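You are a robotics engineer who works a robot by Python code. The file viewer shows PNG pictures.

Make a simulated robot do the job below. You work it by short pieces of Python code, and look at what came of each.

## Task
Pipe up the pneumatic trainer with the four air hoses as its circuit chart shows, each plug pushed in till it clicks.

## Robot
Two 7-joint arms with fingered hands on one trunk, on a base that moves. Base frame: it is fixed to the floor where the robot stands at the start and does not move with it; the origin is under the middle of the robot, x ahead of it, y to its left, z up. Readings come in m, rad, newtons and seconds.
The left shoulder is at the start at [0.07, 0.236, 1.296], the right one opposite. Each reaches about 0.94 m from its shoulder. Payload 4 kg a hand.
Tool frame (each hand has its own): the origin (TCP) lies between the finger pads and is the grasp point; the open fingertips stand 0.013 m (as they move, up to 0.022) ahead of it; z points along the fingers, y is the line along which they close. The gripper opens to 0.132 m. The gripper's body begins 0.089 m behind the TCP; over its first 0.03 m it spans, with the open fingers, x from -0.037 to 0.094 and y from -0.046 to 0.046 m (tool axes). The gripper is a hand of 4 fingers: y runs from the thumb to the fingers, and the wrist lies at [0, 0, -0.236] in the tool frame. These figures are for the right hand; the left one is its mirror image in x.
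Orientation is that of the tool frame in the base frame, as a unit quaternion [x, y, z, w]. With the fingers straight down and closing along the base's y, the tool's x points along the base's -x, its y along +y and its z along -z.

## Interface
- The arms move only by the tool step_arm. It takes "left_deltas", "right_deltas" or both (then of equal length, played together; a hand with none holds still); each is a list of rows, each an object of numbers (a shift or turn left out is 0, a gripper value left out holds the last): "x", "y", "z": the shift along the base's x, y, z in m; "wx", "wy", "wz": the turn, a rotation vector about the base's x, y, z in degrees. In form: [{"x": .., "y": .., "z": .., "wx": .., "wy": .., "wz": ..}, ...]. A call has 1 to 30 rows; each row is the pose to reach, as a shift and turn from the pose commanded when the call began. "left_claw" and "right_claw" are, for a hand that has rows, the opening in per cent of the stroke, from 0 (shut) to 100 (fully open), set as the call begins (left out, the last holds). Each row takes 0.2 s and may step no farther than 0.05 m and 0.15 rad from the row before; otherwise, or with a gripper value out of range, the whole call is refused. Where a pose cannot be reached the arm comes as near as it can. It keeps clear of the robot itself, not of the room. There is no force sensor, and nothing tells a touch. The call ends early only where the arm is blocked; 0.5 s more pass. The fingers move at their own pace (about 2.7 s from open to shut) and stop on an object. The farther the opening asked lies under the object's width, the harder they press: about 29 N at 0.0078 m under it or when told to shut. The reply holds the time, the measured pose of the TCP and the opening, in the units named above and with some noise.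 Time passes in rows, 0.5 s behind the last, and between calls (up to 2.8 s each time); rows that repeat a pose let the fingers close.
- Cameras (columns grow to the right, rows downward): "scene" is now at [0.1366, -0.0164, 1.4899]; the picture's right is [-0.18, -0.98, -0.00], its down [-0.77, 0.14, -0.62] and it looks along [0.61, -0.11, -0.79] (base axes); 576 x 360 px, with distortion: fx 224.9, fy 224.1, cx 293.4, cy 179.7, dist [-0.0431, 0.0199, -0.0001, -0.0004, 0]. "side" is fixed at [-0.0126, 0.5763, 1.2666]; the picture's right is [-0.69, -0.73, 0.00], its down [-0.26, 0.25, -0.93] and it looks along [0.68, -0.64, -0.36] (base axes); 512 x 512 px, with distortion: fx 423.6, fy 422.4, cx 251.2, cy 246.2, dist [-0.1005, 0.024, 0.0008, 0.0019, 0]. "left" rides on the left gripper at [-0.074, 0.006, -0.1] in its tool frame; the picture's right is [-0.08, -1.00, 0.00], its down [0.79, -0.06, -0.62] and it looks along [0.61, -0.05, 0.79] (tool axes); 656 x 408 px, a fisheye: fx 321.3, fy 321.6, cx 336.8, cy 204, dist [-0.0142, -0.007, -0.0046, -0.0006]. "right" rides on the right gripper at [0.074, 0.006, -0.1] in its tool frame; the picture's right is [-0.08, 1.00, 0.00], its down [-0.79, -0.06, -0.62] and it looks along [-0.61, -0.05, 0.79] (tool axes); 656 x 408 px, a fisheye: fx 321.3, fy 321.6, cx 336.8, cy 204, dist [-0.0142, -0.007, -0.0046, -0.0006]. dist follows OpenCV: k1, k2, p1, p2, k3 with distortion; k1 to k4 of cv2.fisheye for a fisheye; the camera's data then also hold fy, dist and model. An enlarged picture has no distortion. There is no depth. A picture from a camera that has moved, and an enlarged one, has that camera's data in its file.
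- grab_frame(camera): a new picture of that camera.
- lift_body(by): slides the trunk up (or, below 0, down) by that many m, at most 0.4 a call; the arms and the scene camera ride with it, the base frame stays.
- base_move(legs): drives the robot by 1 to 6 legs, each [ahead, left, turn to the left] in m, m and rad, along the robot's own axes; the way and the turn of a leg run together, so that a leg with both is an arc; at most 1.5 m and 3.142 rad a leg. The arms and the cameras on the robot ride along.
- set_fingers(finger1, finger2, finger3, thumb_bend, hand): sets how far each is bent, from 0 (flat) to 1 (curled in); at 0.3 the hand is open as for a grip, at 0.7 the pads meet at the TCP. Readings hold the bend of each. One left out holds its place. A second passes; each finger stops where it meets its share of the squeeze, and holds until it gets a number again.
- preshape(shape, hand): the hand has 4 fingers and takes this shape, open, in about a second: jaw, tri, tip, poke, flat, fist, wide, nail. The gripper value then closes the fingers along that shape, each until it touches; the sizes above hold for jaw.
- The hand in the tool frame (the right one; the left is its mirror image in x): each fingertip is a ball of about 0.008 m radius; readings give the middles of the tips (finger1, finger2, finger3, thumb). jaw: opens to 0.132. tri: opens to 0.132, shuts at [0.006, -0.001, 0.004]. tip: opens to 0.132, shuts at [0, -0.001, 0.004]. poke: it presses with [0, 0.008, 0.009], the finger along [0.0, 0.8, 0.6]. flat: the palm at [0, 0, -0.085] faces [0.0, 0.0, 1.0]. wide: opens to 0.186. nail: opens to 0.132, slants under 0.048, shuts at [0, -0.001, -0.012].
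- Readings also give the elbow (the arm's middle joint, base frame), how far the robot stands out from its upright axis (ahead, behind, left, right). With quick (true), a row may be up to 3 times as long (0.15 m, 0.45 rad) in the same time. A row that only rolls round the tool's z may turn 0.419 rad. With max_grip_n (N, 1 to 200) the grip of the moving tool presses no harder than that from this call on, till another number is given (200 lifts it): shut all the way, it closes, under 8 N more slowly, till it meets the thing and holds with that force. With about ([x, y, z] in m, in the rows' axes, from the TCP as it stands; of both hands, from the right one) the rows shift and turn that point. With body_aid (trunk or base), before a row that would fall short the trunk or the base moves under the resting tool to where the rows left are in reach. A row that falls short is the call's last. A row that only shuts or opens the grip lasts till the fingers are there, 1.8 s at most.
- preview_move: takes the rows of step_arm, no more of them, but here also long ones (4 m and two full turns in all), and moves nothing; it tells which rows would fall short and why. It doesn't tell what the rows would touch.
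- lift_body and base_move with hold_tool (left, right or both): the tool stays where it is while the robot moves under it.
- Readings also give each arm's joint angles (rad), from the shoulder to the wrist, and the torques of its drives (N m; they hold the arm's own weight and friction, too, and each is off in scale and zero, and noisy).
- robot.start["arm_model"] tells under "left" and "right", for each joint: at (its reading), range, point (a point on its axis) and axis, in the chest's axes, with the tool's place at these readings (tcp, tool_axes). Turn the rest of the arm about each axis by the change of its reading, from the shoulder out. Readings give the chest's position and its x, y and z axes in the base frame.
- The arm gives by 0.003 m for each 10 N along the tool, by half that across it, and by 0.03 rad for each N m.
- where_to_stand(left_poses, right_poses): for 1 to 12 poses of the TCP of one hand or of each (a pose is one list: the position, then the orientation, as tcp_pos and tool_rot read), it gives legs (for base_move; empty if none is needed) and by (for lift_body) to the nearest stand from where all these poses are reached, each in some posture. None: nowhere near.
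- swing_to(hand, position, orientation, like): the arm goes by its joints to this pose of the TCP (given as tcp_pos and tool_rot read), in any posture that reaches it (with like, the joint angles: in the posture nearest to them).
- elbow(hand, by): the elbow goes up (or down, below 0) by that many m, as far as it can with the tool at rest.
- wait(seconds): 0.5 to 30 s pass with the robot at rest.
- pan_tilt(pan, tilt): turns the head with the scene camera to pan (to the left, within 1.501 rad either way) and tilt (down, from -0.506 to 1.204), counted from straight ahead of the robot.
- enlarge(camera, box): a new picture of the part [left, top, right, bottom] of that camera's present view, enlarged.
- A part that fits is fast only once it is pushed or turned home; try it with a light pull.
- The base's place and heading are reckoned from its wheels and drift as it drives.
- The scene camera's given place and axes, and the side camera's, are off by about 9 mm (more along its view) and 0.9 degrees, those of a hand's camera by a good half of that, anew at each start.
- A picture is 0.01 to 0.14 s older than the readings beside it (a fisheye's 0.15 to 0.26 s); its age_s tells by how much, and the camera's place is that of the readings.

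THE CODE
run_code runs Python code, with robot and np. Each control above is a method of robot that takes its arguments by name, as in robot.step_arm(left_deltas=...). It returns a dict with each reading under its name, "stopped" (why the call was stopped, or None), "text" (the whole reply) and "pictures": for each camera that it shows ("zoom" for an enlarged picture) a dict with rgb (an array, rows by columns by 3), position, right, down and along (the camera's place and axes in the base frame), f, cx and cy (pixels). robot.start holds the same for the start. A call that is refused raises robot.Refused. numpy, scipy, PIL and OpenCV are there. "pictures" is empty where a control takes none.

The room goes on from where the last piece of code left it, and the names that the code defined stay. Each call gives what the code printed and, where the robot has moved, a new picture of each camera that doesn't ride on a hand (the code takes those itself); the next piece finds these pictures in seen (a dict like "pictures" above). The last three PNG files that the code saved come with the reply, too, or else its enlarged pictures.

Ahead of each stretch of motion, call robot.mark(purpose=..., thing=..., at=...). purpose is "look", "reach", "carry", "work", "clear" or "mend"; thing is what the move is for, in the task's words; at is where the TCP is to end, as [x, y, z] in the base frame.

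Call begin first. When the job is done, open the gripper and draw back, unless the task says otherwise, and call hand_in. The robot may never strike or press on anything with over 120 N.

Request:
begin()

```text
The code runs in /workdir/runs/start0.
time_s: 0.0
left_tcp_pos: [0.4067, 0.0538, 1.1545]
left_tool_rot: [0.0, 1.0, 0.001, -0.001]
left_gripper_width: 0.1319
left_shape: jaw
left_bend: [0.3, 0.3, 0.3, 0.3]
left_fingertips: [[-0.0224, 0.0745, 0.005], [-0.0001, 0.0744, 0.0047], [0.023, 0.074, 0.0057], [0.0004, -0.076, 0.0042]]
left_joint angles: [2.367, 0.365, -1.899, 2.096, -1.166, 0.623, -1.403]
left_joint torques: [13.7, 0.76, 6.22, -4.92, -0.05, -0.09, -0.02]
left_elbow: [0.3133, 0.3359, 1.5275]
right_tcp_pos: [0.4667, -0.3569, 1.0666]
right_tool_rot: [0.0, 1.0, 0.001, 0.0]
right_gripper_width: 0.1317
right_shape: jaw
right_bend: [0.3, 0.3, 0.3, 0.3]
right_fingertips: [[0.0236, 0.0741, 0.0051], [0.0002, 0.0734, 0.0054], [-0.0234, 0.0745, 0.0054], [-0.001, -0.0746, 0.0046]]
right_joint angles: [-0.532, 2.34, 0.389, 2.039, -1.009, 0.442, 0.955]
right_joint torques: [13.63, 8.63, 6.63, -3.24, -0.11, 0.01, -0.23]
right_elbow: [0.2219, -0.4753, 1.4942]
trunk travel left (down, up): [-0.775, 0.165]
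robot x, y, heading: [-0.0007, 0.0011, -0.001]
stands out: [0.52, 0.288, 0.399, 0.563]
chest position: [0.0028, -0.0015, 1.2945]
chest axes: [[1.0, 0.0, -0.0031], [0.0, 1.0, 0.001], [0.0031, -0.001, 1.0]]
head pan, tilt: [-0.18, 0.901]
at 0 s; pictures: scene, side
```

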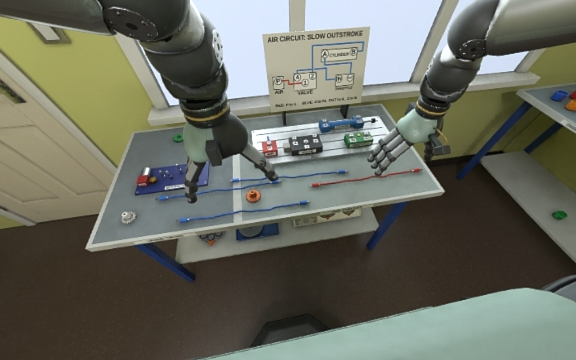

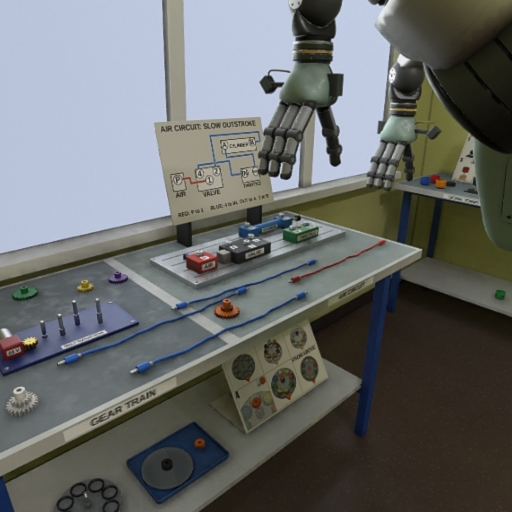

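```python
print(robot.start.keys())
print(robot.start['arm_model'])
r=robot.enlarge(camera='scene',box=[255,25,375,115])
r2=robot.enlarge(camera='scene',box=[245,100,395,180])
r3=robot.enlarge(camera='side',box=[145,195,355,300])
print(r['text'])
print({k:v for k,v in r['pictures']['zoom'].items() if k!='rgb'})
```

```text
dict_keys(['stopped', 'text', 'time_s', 'left_tcp_pos', 'left_tool_rot', 'left_gripper_width', 'left_shape', 'left_bend', 'left_fingertips', 'left_joint angles', 'left_joint torques', 'left_elbow', 'right_tcp_pos', 'right_tool_rot', 'right_gripper_width', 'right_shape', 'right_bend', 'right_fingertips', 'right_joint angles', 'right_joint torques', 'right_elbow', 'trunk travel left (down, up)', 'robot x, y, heading', 'stands out', 'chest position', 'chest axes', 'head pan, tilt', 'pictures', 'arm_model'])
{'left': {'at': [2.36684, 0.36512, -1.89805, 2.09631, -1.16501, 0.62396, -1.40342], 'range': [[-1.15192, 2.96706], [-0.40143, 2.56563], [-2.56563, 2.56563], [0.03491, 2.51327], [-1.46608, 1.46608], [-2.00713, 2.00713], [-3.00197, 3.00197]], 'point': [[0.066, 0.1636, 0.0003], [0.066, 0.2368, 0.0002], [0.1339, 0.2741, 0.07], [0.3069, 0.3333, 0.2333], [0.3534, 0.0645, 0.1623], [0.3989, 0.0568, 0.0989], [0.3992, 0.0567, 0.0439]], 'axis': [[0.0, -1.0, 0.001], [-0.7167, 0.0007, 0.6974], [-0.6514, -0.3578, -0.6691], [0.5986, 0.2995, -0.7429], [-0.7974, 0.1341, -0.5884], [0.1659, 0.9861, 0.0], [-0.005, 0.0009, 1.0]], 'slides': [False, False, False, False, False, False, False], 'tcp': [0.4001, 0.0566, -0.1375], 'tool_axes': [[-1.0, -0.0006, -0.005], [-0.0006, 1.0, -0.0009], [0.005, -0.0009, -1.0]]}, 'right': {'at': [-0.53285, 2.34084, 0.38868, 2.03802, -1.00828, 0.44192, 0.95522], 'range': [[-1.15192, 2.96706], [-0.40143, 2.56563], [-2.56563, 2.56563], [0.03491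, 2.51327], [-1.46608, 1.46608], [-2.00713, 2.00713], [-3.00197, 3.00197]], 'point': [[0.066, -0.161, 0.0006], [0.066, -0.2342, 0.0007], [0.1027, -0.309, 0.0634], [0.2176, -0.4751, 0.2023], [0.4304, -0.335, 0.0817], [0.4582, -0.3544, 0.0109], [0.4585, -0.3545, -0.0441]], 'axis': [[0.0, -1.0, 0.001], [-0.863, 0.0005, 0.5053], [0.3518, -0.7172, 0.6015], [0.0085, 0.645, 0.7641], [0.7357, -0.5216, 0.4321], [0.5775, 0.8164, 0.0023], [0.0053, -0.0009, -1.0]], 'slides': [False, False, False, False, False, False, False], 'tcp': [0.4595, -0.3547, -0.2254], 'tool_axes': [[-1.0, 0.0001, -0.0053], [0.0001, 1.0, -0.0009], [0.0053, -0.0009, -1.0]]}}
3.85 times; it has an f, cx and cy of its own
{'position': array([ 0.1366, -0.0164,  1.4899]), 'right': array([-1.792e-01, -9.838e-01, -4.000e-04]), 'down': array([-0.7732,  0.1411, -0.6182]), 'along': array([ 0.6083, -0.1104, -0.786 ]), 'f': 865.4, 'cx': 202.7, 'cy': 609.2, 'age_s': 0.014}
at 0 s; pictures: 002_zoom.png, 003_zoom.png, 004_zoom.png
```

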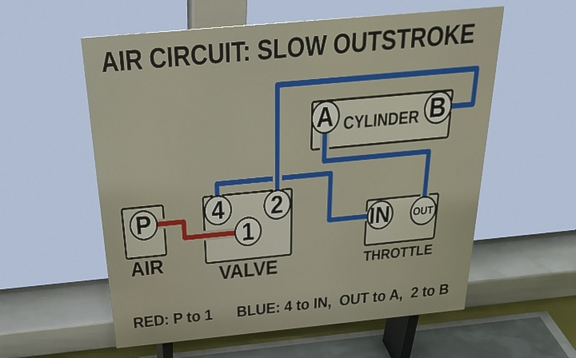

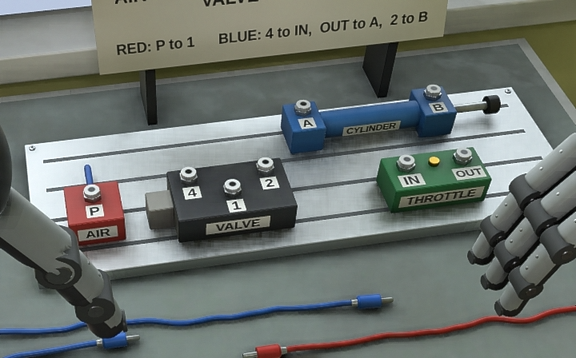

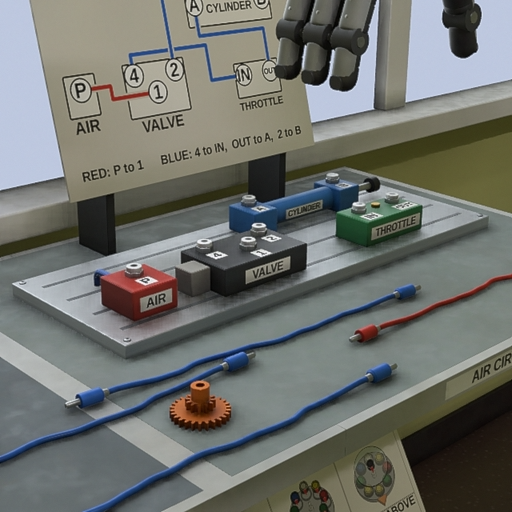

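```python
import cv2, pickle
from PIL import Image
from scipy.spatial.transform import Rotation as R
def info(p): return {k:v for k,v in p.items() if k!='rgb'}
def save(p,name,scale=1):
    im=Image.fromarray(p['rgb'] if isinstance(p,dict) else p)
    if scale!=1: im=im.resize((int(im.width*scale),int(im.height*scale)),Image.LANCZOS)
    im.save(name)
for k,v in robot.start['pictures'].items(): print(k,info(v))
pl=robot.grab_frame(camera='left')['pictures']['left']
pr=robot.grab_frame(camera='right')['pictures']['right']
print(info(pl));print(info(pr))
save(pl,'l.png',1.5);save(pr,'r.png',1.5)
save(robot.start['pictures']['scene'],'s.png',2.5)
```

```text
scene {'position': array([ 0.1366, -0.0164,  1.4899]), 'right': array([-1.792e-01, -9.838e-01, -4.000e-04]), 'down': array([-0.7732,  0.1411, -0.6182]), 'along': array([ 0.6083, -0.1104, -0.786 ]), 'f': 224.9, 'cx': 293.4, 'cy': 179.7, 'fy': 224.1, 'dist': array([-0.0431,  0.0199, -0.0001, -0.0004,  0.    ]), 'model': 'radial', 'age_s': 0.014}
right {'position': array([ 0.392 , -0.3509,  1.1653]), 'right': array([ 0.077 ,  0.997 , -0.0012]), 'down': array([ 0.7856, -0.0599,  0.6159]), 'along': array([ 0.614 , -0.0484, -0.7879]), 'f': 321.3, 'cx': 336.8, 'cy': 204.0, 'fy': 321.6, 'dist': array([-0.0142, -0.007 , -0.0046, -0.0006]), 'model': 'fisheye', 'age_s': 0.179}
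left {'position': array([0.4797, 0.0601, 1.2578]), 'right': array([ 7.850e-02, -9.969e-01, -4.000e-04]), 'down': array([-0.7842, -0.062 ,  0.6175]), 'along': array([-0.6156, -0.0481, -0.7865]), 'f': 321.3, 'cx': 336.8, 'cy': 204.0, 'fy': 321.6, 'dist': array([-0.0142, -0.007 , -0.0046, -0.0006]), 'model': 'fisheye', 'age_s': 0.168}
side {'position': array([-0.0126,  0.5763,  1.2666]), 'right': array([-0.6863, -0.7273,  0.    ]), 'down': array([-0.2597,  0.2451, -0.9341]), 'along': array([ 0.6794, -0.641 , -0.3571]), 'f': 423.6, 'cx': 251.2, 'cy': 246.2, 'fy': 422.4, 'dist': array([-0.1005,  0.024 ,  0.0008,  0.0019,  0.    ]), 'model': 'radial', 'age_s': 0.018}
{'position': array([0.4797, 0.0601, 1.2578]), 'right': array([ 7.850e-02, -9.969e-01, -4.000e-04]), 'down': array([-0.7842, -0.062 ,  0.6175]), 'along': array([-0.6156, -0.0481, -0.7865]), 'f': 321.3, 'cx': 336.8, 'cy': 204.0, 'fy': 321.6, 'dist': array([-0.0142, -0.007 , -0.0046, -0.0006]), 'model': 'fisheye', 'age_s': 0.168}
{'position': array([ 0.392 , -0.3509,  1.1653]), 'right': array([ 0.077 ,  0.997 , -0.0012]), 'down': array([ 0.7856, -0.0599,  0.6159]), 'along': array([ 0.614 , -0.0484, -0.7879]), 'f': 321.3, 'cx': 336.8, 'cy': 204.0, 'fy': 321.6, 'dist': array([-0.0142, -0.007 , -0.0046, -0.0006]), 'model': 'fisheye', 'age_s': 0.179}
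at 0 s; pictures: l.png, r.png, s.png
```

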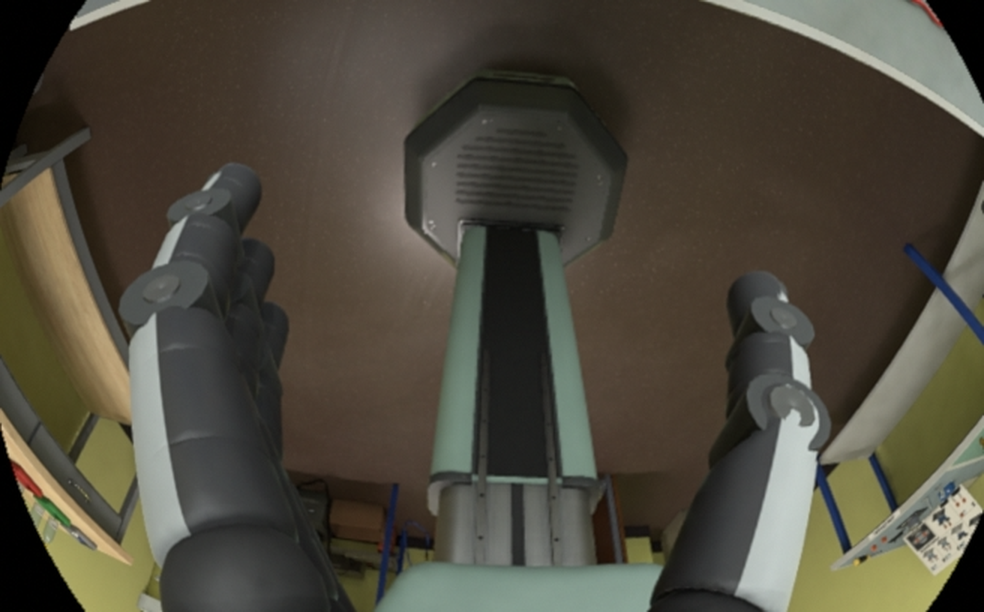

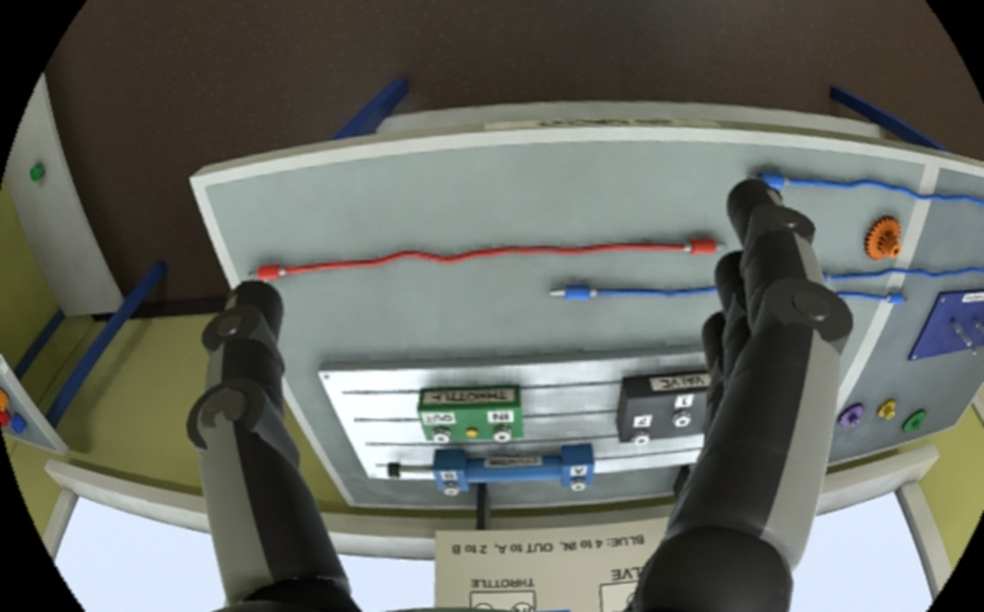

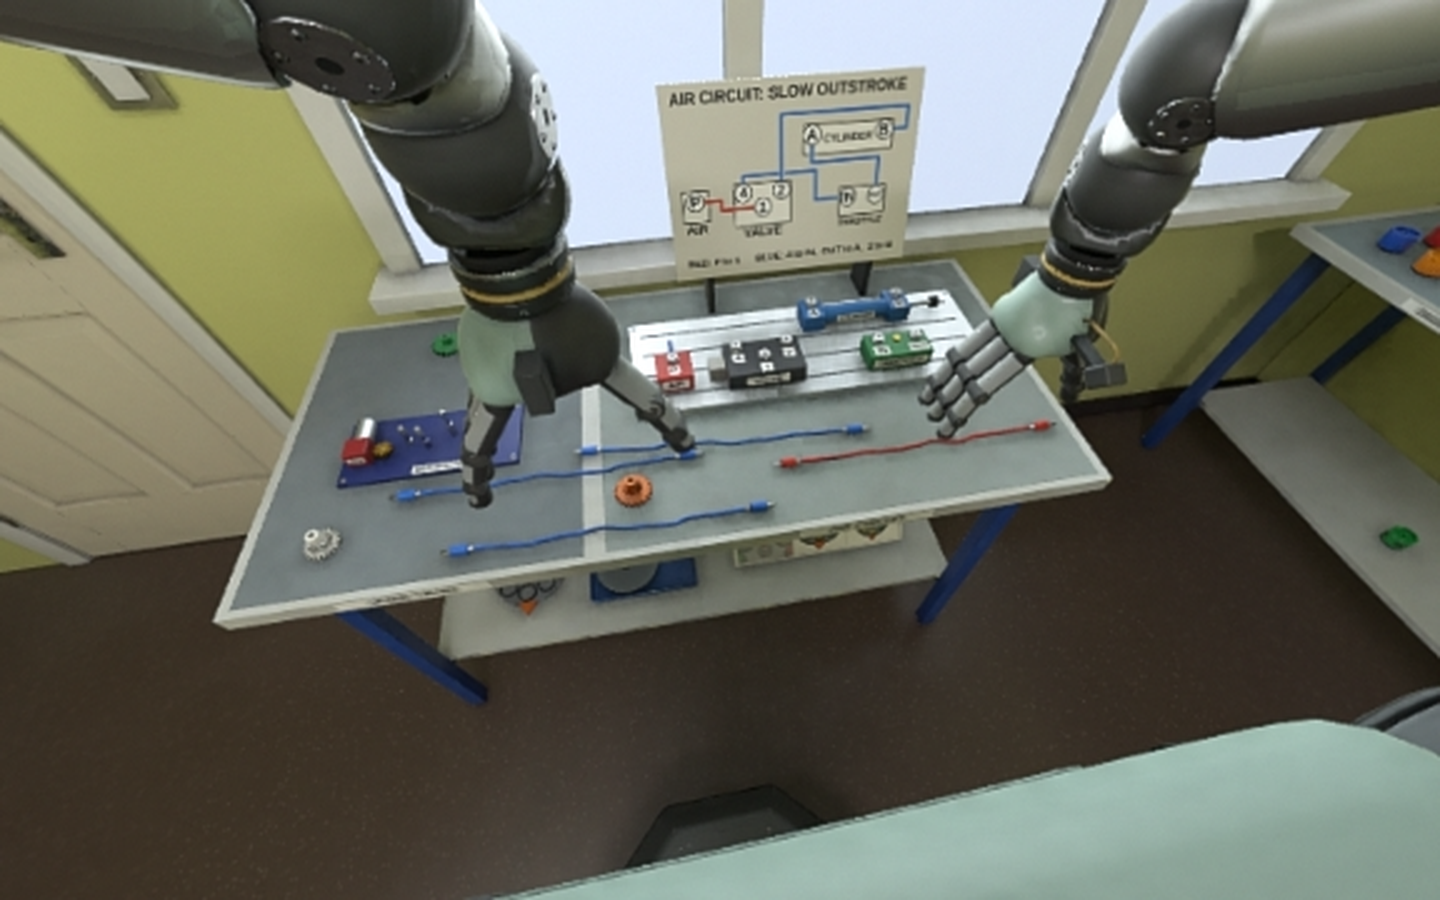

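```python
Z={}
def zoom(cam,box,key=None,name=None,scale=1.6):
    p=robot.enlarge(camera=cam,box=[int(b) for b in box])['pictures']['zoom']
    if key: Z[key]=p
    if name: save(p,name,scale)
    return p
def ray(p,u,v):
    fx=p['f'];fy=p.get('fy',fx)
    if 'dist' in p and p.get('model')=='fisheye':
        K=np.array([[fx,0,p['cx']],[0,fy,p['cy']],[0,0,1.]])
        x,y=cv2.fisheye.undistortPoints(np.array([[[u,v]]],float),K,np.array(p['dist'],float))[0,0]
    elif 'dist' in p:
        K=np.array([[fx,0,p['cx']],[0,fy,p['cy']],[0,0,1.]])
        x,y=cv2.undistortPoints(np.array([[[u,v]]],float),K,np.array(p['dist'],float))[0,0]
    else: x=(u-p['cx'])/fx;y=(v-p['cy'])/fy
    d=x*np.array(p['right'])+y*np.array(p['down'])+np.array(p['along'])
    return np.array(p['position'],float),d/np.linalg.norm(d)
def proj(p,X):
    X=np.atleast_2d(X)-np.array(p['position'])
    c=np.stack([X@p['right'],X@p['down'],X@p['along']],1)
    fx=p['f'];fy=p.get('fy',fx)
    K=np.array([[fx,0,p['cx']],[0,fy,p['cy']],[0,0,1.]])
    if 'dist' in p and p.get('model')=='fisheye':
        r=np.hypot(c[:,0],c[:,1]);th=np.arctan2(r,c[:,2]);k=p['dist']
        td=th*(1+k[0]*th**2+k[1]*th**4+k[2]*th**6+k[3]*th**8)
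        uv=np.stack([fx*td*c[:,0]/r+p['cx'],fy*td*c[:,1]/r+p['cy']],1)
    elif 'dist' in p:
        uv=cv2.projectPoints(c,np.zeros(3),np.zeros(3),K,np.array(p['dist'],float))[0][:,0]
    else: uv=np.stack([fx*c[:,0]/c[:,2]+p['cx'],fy*c[:,1]/c[:,2]+p['cy']],1)
    return uv[0] if len(uv)==1 else uv
def tri(*rays):
    A=np.zeros((3,3));b=np.zeros(3)
    for o,d in rays:
        M=np.eye(3)-np.outer(d,d);A+=M;b+=M@o
    X=np.linalg.solve(A,b)
    return X,[float(np.linalg.norm(np.cross(X-o,d))) for o,d in rays]
def onz(r,z):
    o,d=r;return o+d*(z-o[2])/d[2]
np.set_printoptions(precision=4,suppress=True)
a=zoom('scene',[250,115,346,175],'sc1','a.png',2)
b=zoom('scene',[305,105,401,165],'sc2','b.png',2)
c=zoom('side',[180,210,275,305],'sd1','c.png',2)
for p in (a,b,c): print(info(p),p['rgb'].shape)
```

```text
{'position': array([ 0.1366, -0.0164,  1.4899]), 'right': array([-0.1792, -0.9838, -0.0004]), 'down': array([-0.7732,  0.1411, -0.6182]), 'along': array([ 0.6083, -0.1104, -0.786 ]), 'f': 1331.5, 'cx': 260.2, 'cy': 386.5, 'age_s': 0.014} (358, 576, 3)
{'position': array([ 0.1366, -0.0164,  1.4899]), 'right': array([-0.1792, -0.9838, -0.0004]), 'down': array([-0.7732,  0.1411, -0.6182]), 'along': array([ 0.6083, -0.1104, -0.786 ]), 'f': 1317.0, 'cx': -65.4, 'cy': 444.7, 'age_s': 0.014} (358, 576, 3)
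{'position': array([-0.0126,  0.5763,  1.2666]), 'right': array([-0.6863, -0.7273,  0.    ]), 'down': array([-0.2597,  0.2451, -0.9341]), 'along': array([ 0.6794, -0.641 , -0.3571]), 'f': 2266.4, 'cx': 383.7, 'cy': 195.0, 'age_s': 0.018} (512, 512, 3)
at 0 s; pictures: a.png, b.png, c.png
```

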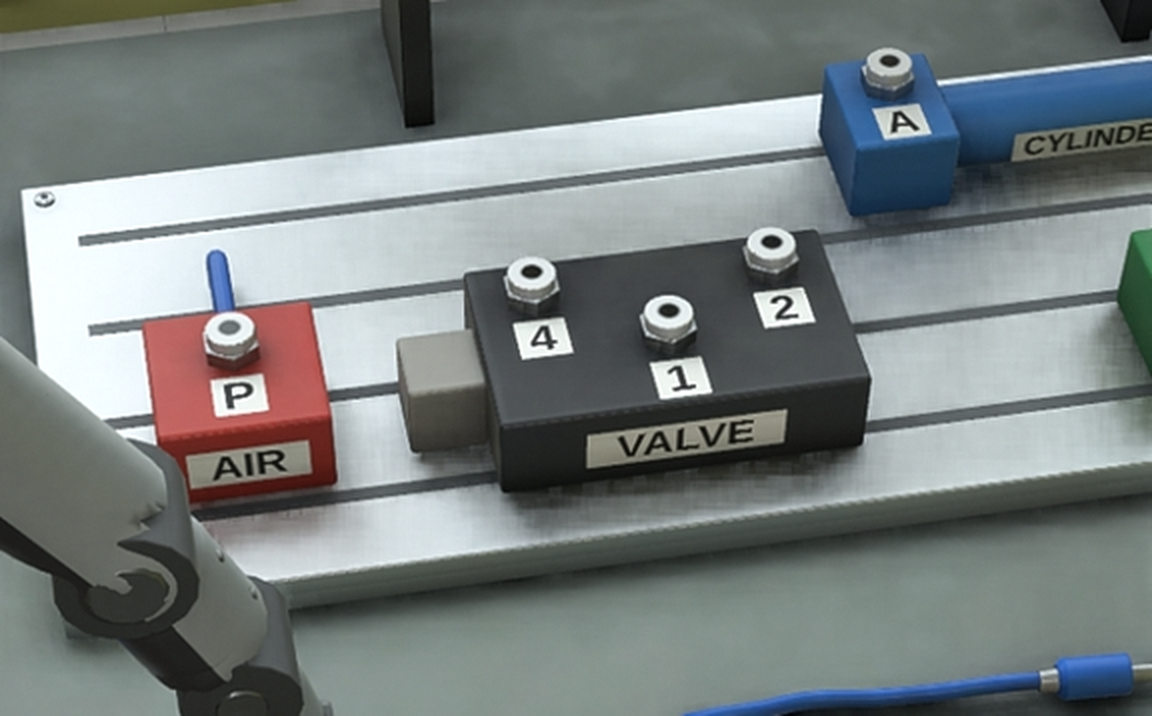

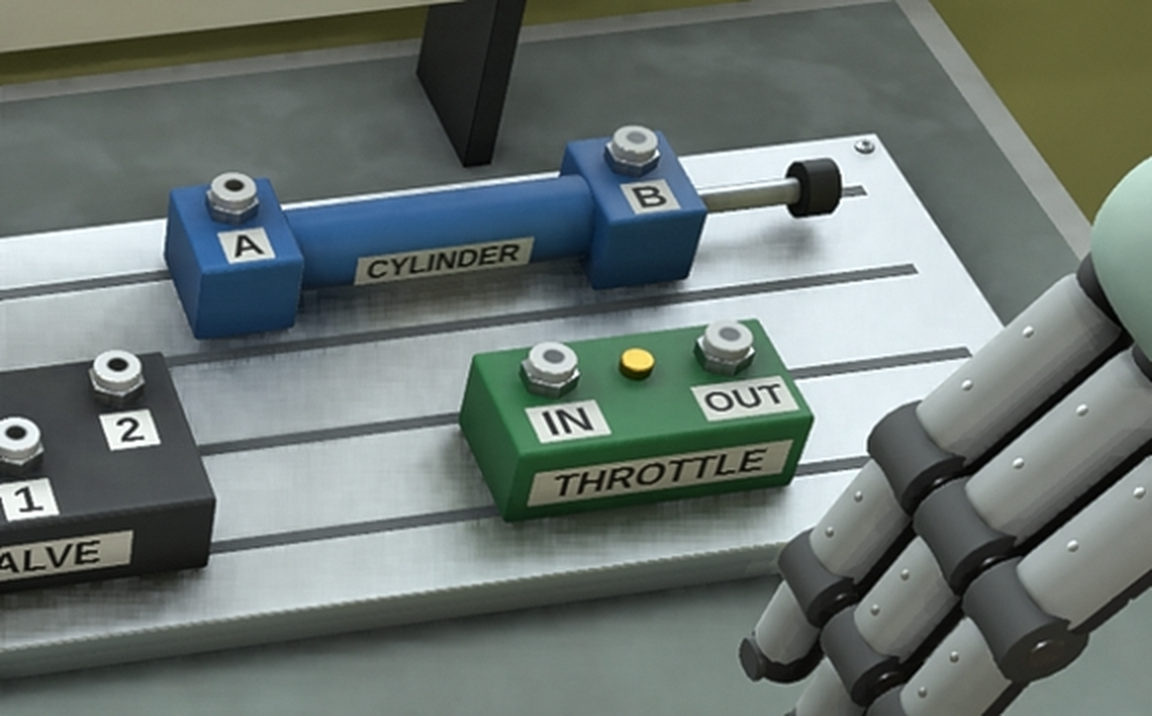

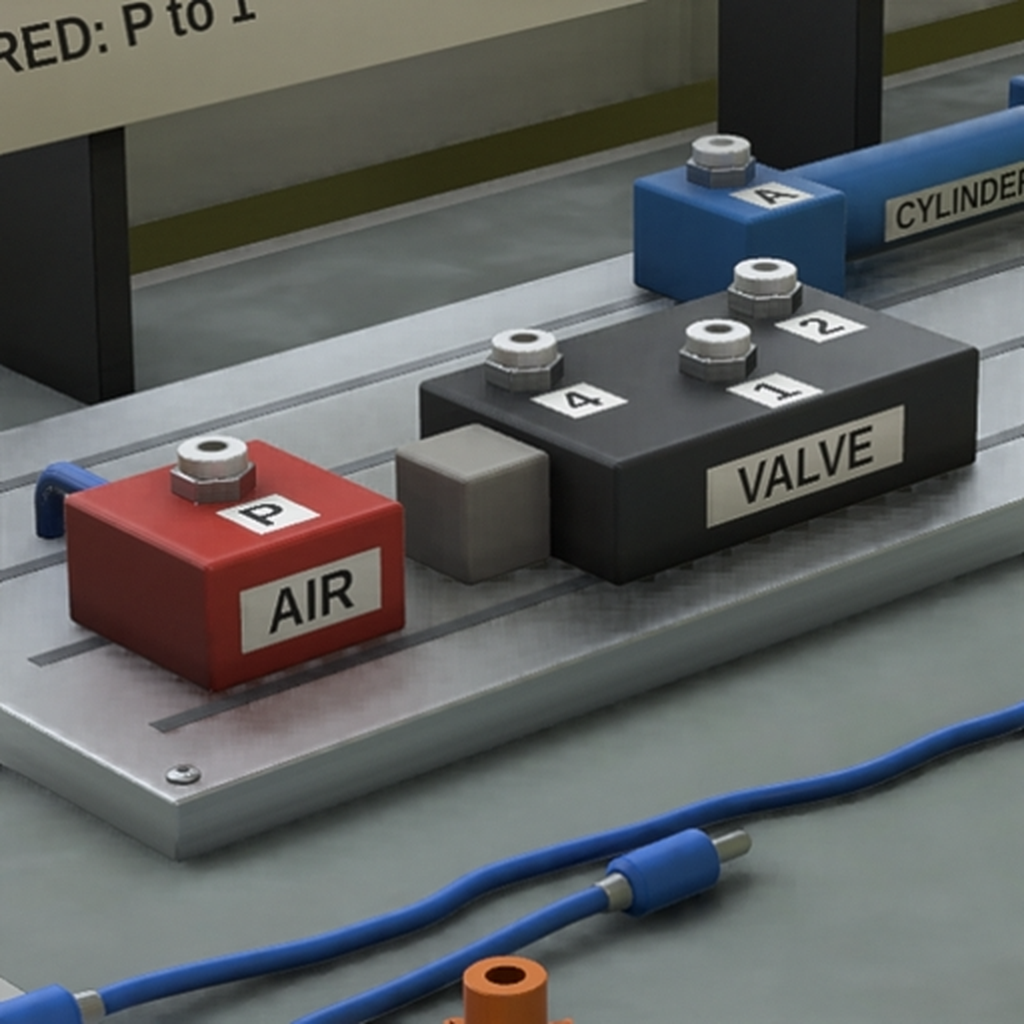

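```python
a=zoom('side',[245,195,335,285],'sd2','a.png',2)
b=zoom('right',[265,245,385,345],'r1','b.png',2)
c=zoom('right',[365,235,485,335],'r2','c.png',2)
for p in (a,b,c): print(info(p),p['rgb'].shape)
```

```text
{'position': array([-0.0126,  0.5763,  1.2666]), 'right': array([-0.6863, -0.7273,  0.    ]), 'down': array([-0.2597,  0.2451, -0.9341]), 'along': array([ 0.6794, -0.641 , -0.3571]), 'f': 2392.8, 'cx': 35.8, 'cy': 291.6, 'age_s': 0.018} (512, 512, 3)
{'position': array([ 0.392 , -0.3509,  1.1653]), 'right': array([ 0.077 ,  0.997 , -0.0012]), 'down': array([ 0.7856, -0.0599,  0.6159]), 'along': array([ 0.614 , -0.0484, -0.7879]), 'f': 1613.6, 'cx': 394.2, 'cy': -162.7, 'age_s': 0.179} (656, 656, 3)
{'position': array([ 0.392 , -0.3509,  1.1653]), 'right': array([ 0.077 ,  0.997 , -0.0012]), 'down': array([ 0.7856, -0.0599,  0.6159]), 'along': array([ 0.614 , -0.0484, -0.7879]), 'f': 1471.3, 'cx': -130.3, 'cy': -90.8, 'age_s': 0.179} (656, 656, 3)
at 0 s; pictures: a.png, b.png, c.png
```

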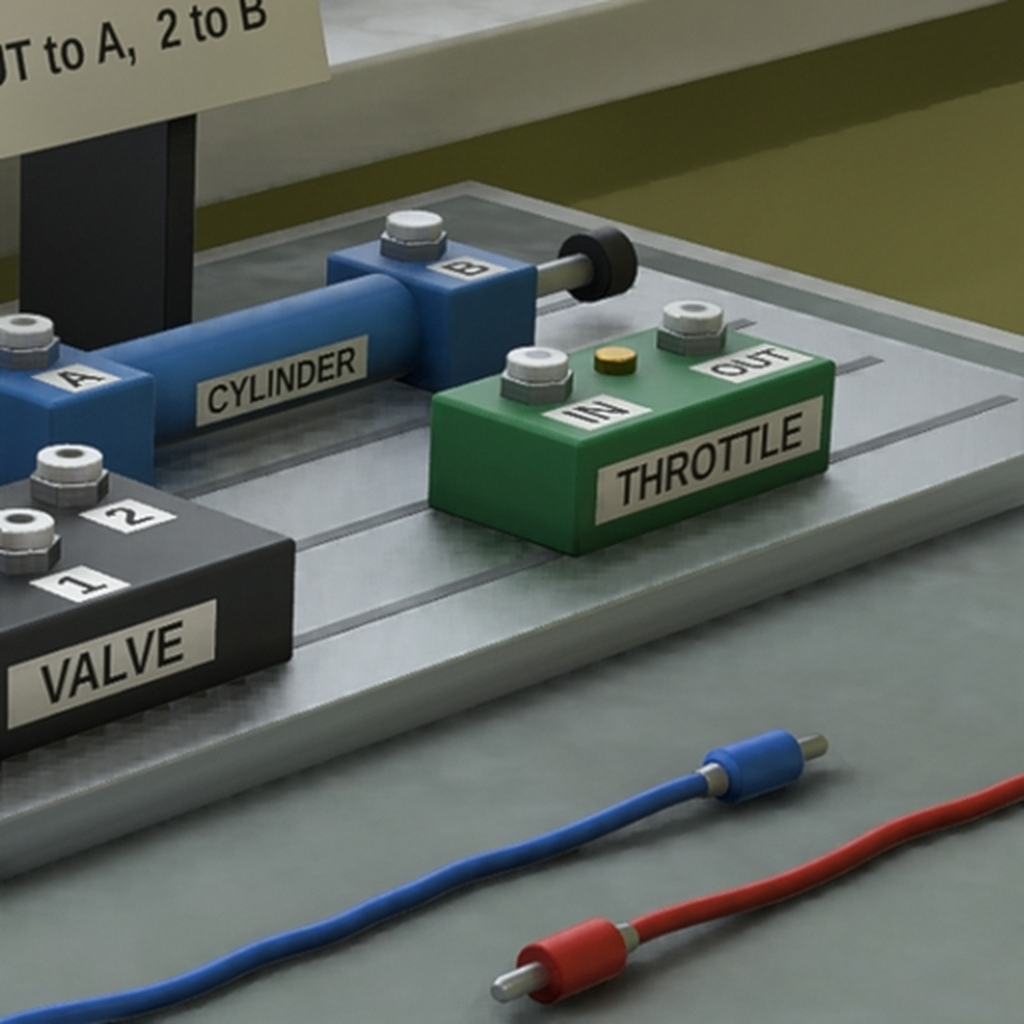

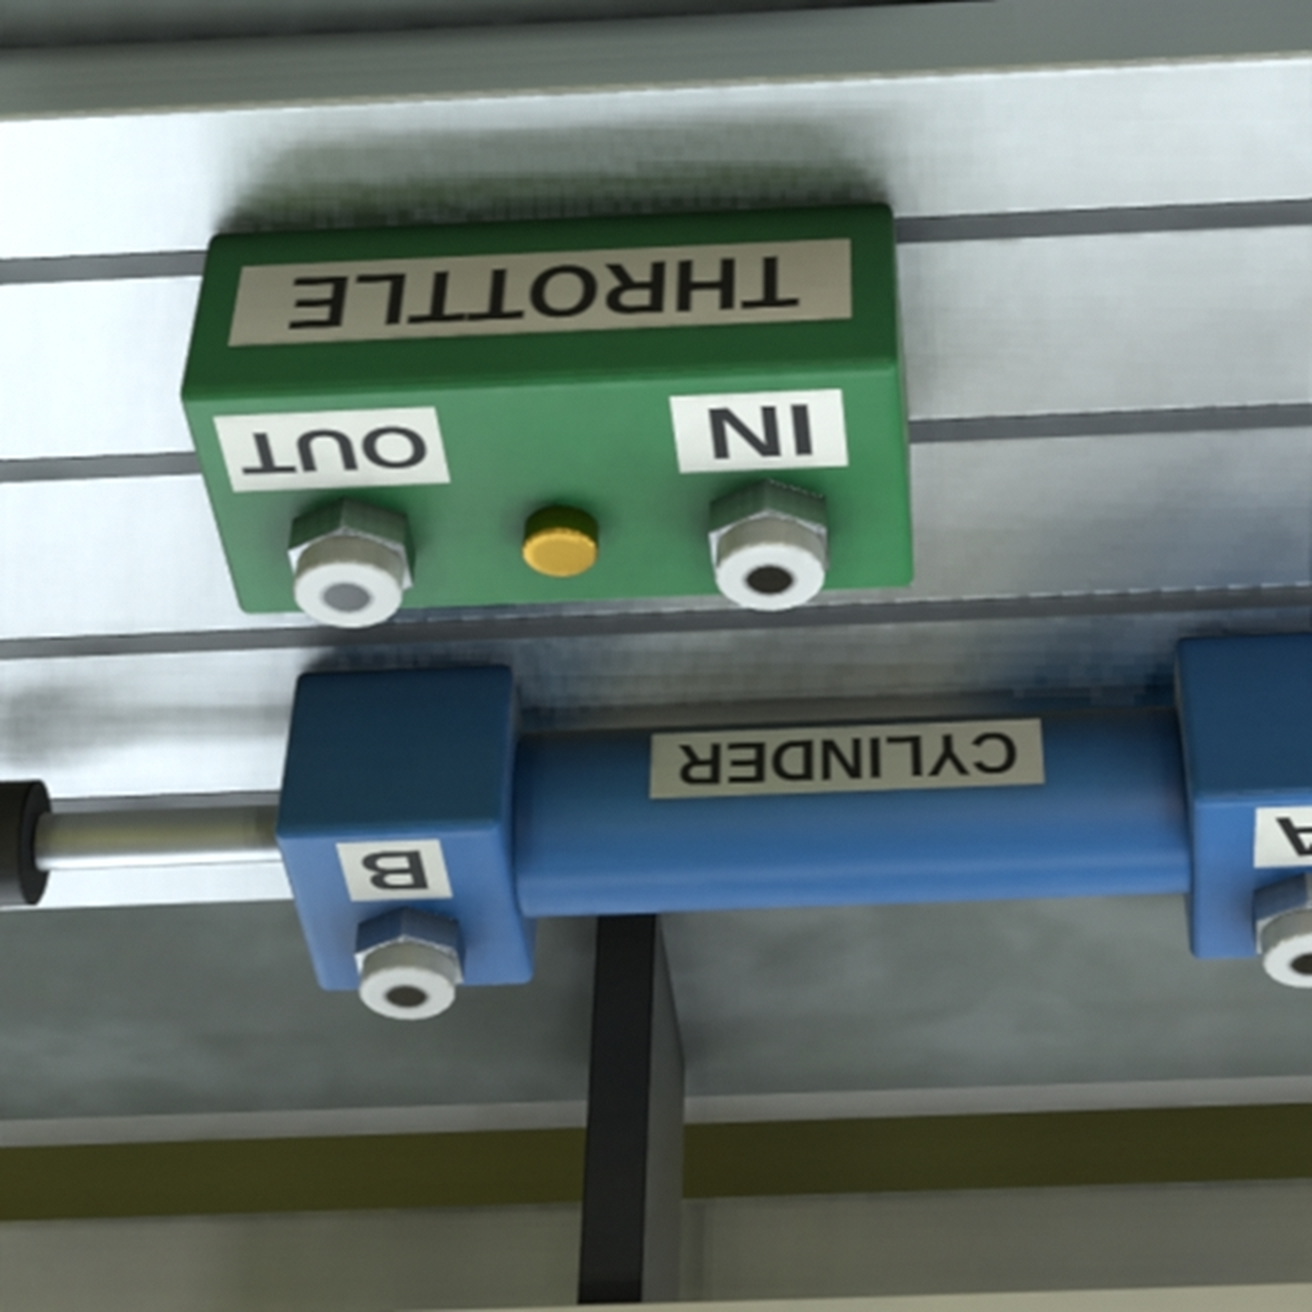

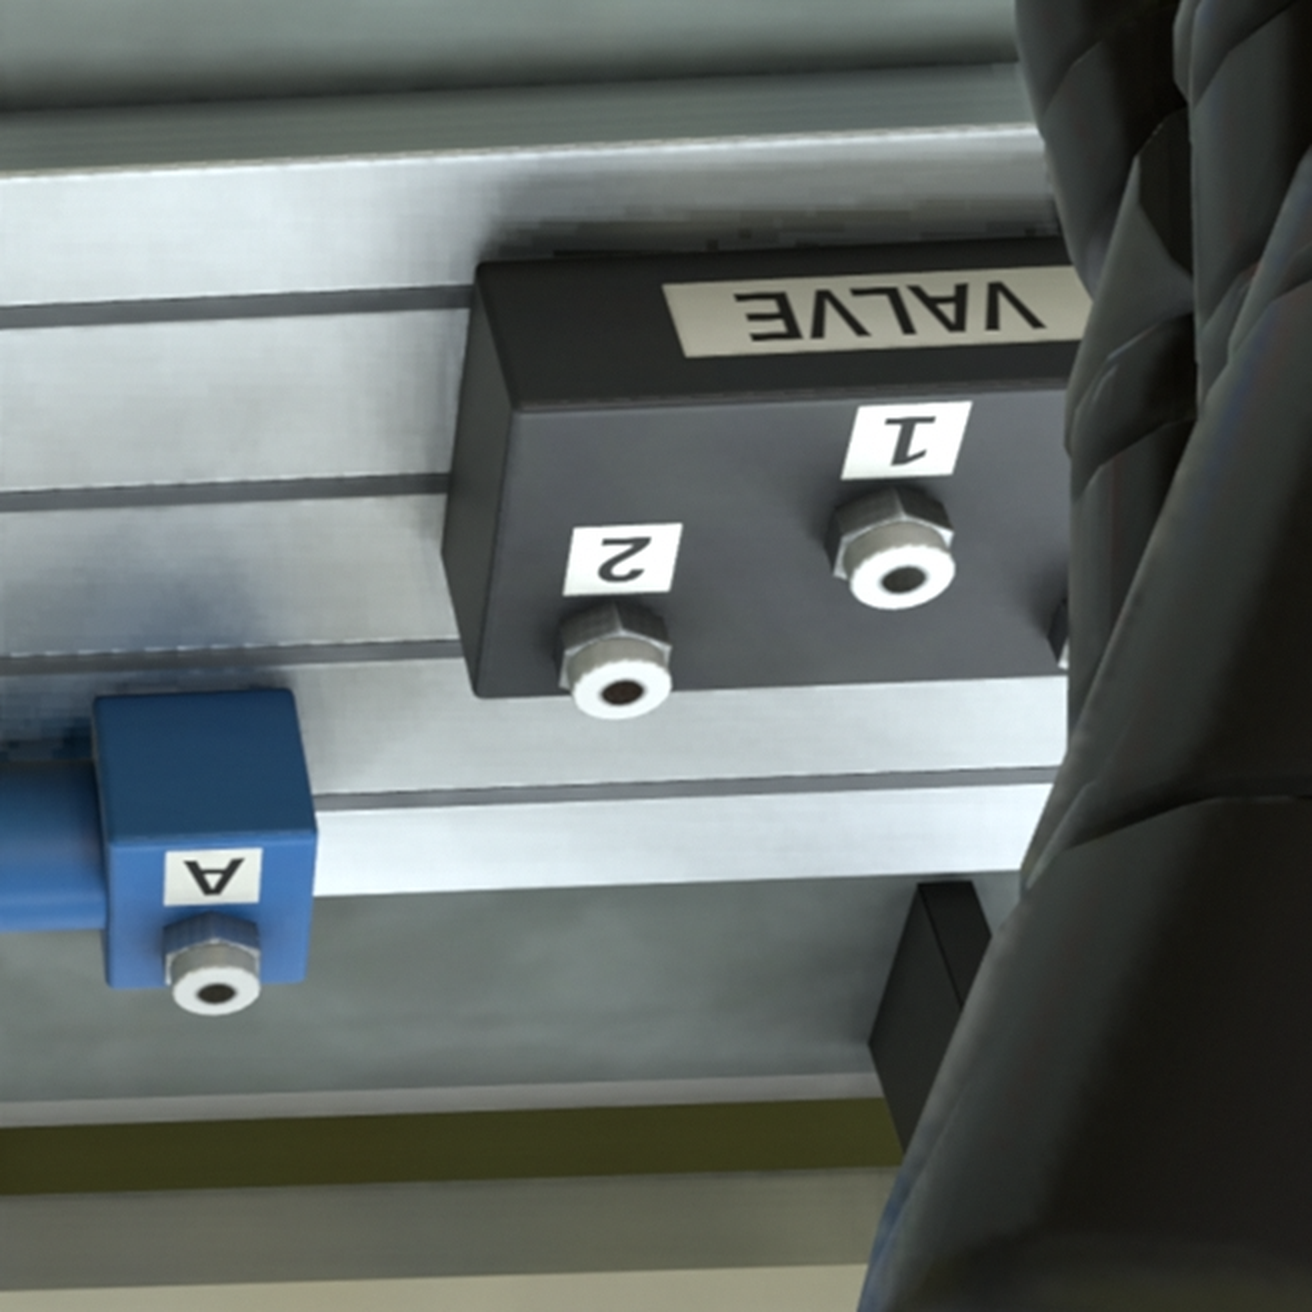

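```python
def rr(key,u,v,s=2): return ray(Z[key],(u+.5)/s-.5,(v+.5)/s-.5)
obs={
'P':[('sc1',230,327),('sd1',212,446)],
'4':[('sc1',532,272),('sd1',524,338)],
'1':[('sc1',669,311),('sd1',718,328),('r2',902,579)],
'2':[('sc1',771,242),('sd1',765,267),('r2',622,691)],
'A':[('sc1',889,61),('sd1',721,143),('r2',216,993)],
'B':[('sc2',636,138),('sd2',414,218),('r1',406,996)],
'IN':[('sc2',552,356),('sd2',537,355),('r1',769,579)],
'OUT':[('sc2',730,334),('sd2',693,309),('r1',347,596)]}
for k,o in obs.items():
    rs=[rr(*x) for x in o]
    print(k,*tri(*rs),'|',tri(*rs[:2])[0], tri(rs[0],rs[-1])[0],tri(rs[1],rs[-1])[0] if len(rs)>2 else '')
a=zoom('scene',[295,160,435,215],'sc3','a.png',2)
b=zoom('scene',[145,165,315,235],'sc4','b.png',2)
c=zoom('right',[155,145,215,205],'r3','c.png',1)
```

```text
P [ 0.8441 -0.0415  0.852 ] [0.0005832450181666629, 0.0005832450181666646] | [ 0.8441 -0.0415  0.852 ] [ 0.8441 -0.0415  0.852 ] 
4 [ 0.8544 -0.1515  0.8503] [0.001153661487434128, 0.001153661487434096] | [ 0.8544 -0.1515  0.8503] [ 0.8544 -0.1515  0.8503] 
1 [ 0.8166 -0.1893  0.8543] [0.005632834740834772, 0.0017091273161678306, 0.004415202292061374] | [ 0.8263 -0.1956  0.8496] [ 0.8096 -0.1904  0.8606] [ 0.8143 -0.1866  0.8531]
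2 [ 0.8455 -0.2331  0.8538] [0.005966402674899061, 0.0017265387182370643, 0.004533457939137676] | [ 0.8557 -0.2401  0.8489] [ 0.8385 -0.2334  0.86  ] [ 0.8428 -0.2303  0.8526]
A [ 0.9394 -0.3024  0.853 ] [0.006248308611479533, 0.0021600202024412356, 0.004436699289951668] | [ 0.9505 -0.3105  0.848 ] [ 0.933  -0.3017  0.8586] [ 0.9357 -0.2994  0.8519]
B [ 0.9433 -0.4681  0.8497] [0.006629853107620587, 0.002955233564530995, 0.004590448059904626] | [ 0.9547 -0.4789  0.8444] [ 0.9381 -0.4657  0.8551] [ 0.9377 -0.4636  0.8494]
IN [ 0.8237 -0.3909  0.8509] [0.006484813494948348, 0.0020674687120115043, 0.004728984005810844] | [ 0.8341 -0.4005  0.8456] [ 0.8156 -0.3885  0.8588] [ 0.8199 -0.3874  0.85  ]
OUT [ 0.8253 -0.46    0.8491] [0.006886141295023662, 0.0023370704465885857, 0.005042990476327705] | [ 0.8364 -0.4716  0.8432] [ 0.8152 -0.4555  0.8589] [ 0.8205 -0.4554  0.8487]
at 0 s; pictures: a.png, b.png, c.png
```

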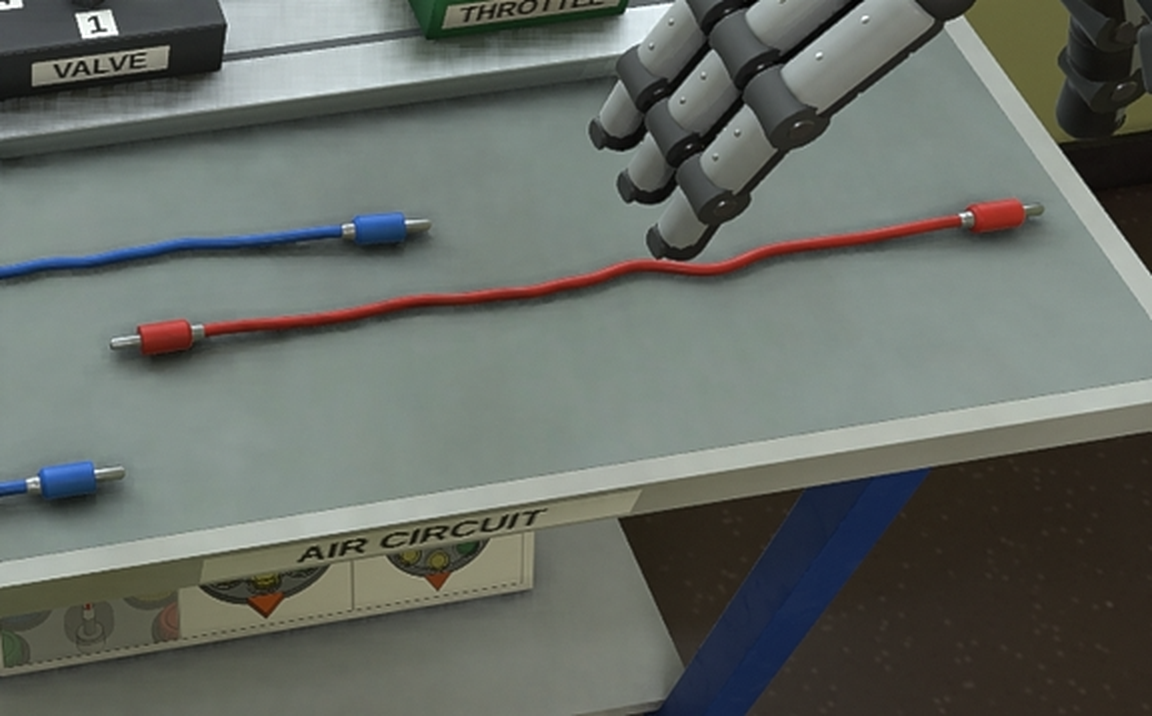

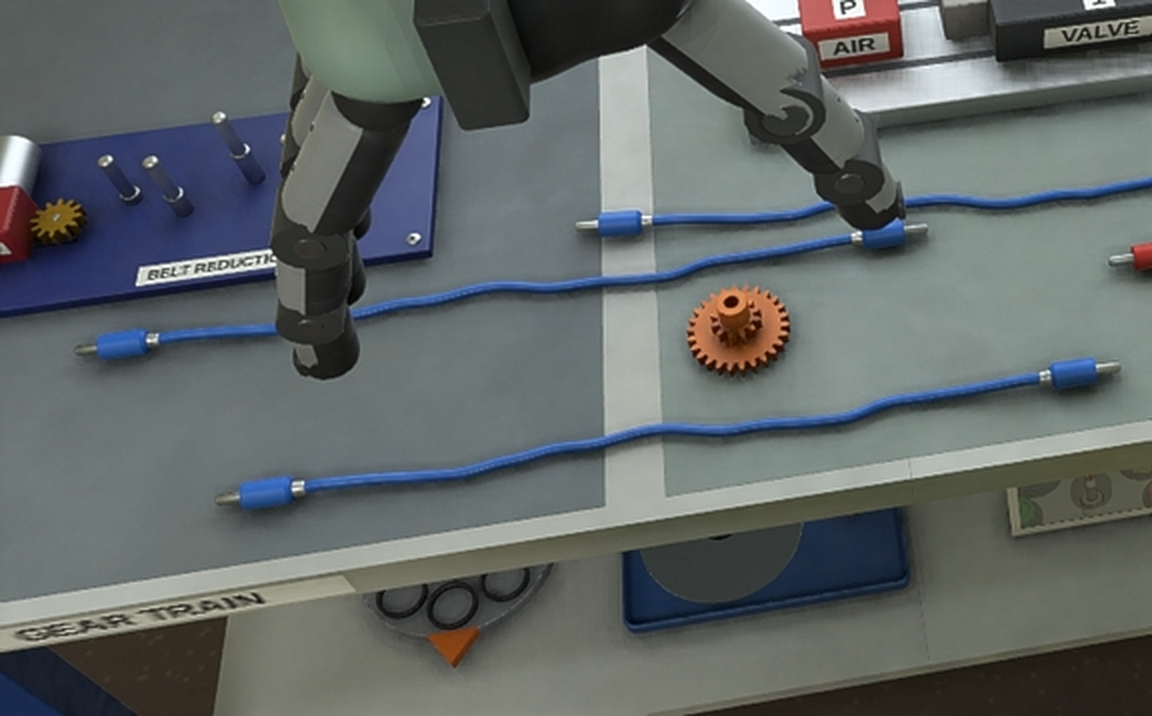

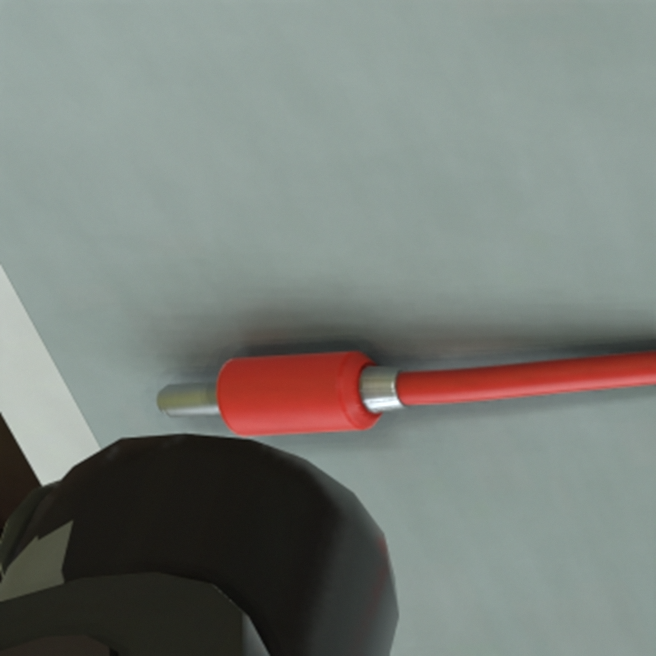

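```python
a=zoom('side',[45,275,255,385],'sd3','a.png',2.4)
b=zoom('side',[275,225,425,315],'sd4','b.png',2.4)
c=zoom('side',[225,0,400,200],'sd5','c.png',2)
for p in (a,b,c): print(p['rgb'].shape)
```

```text
(512, 512, 3)
(512, 512, 3)
(512, 512, 3)
at 0 s; pictures: a.png, b.png, c.png
```

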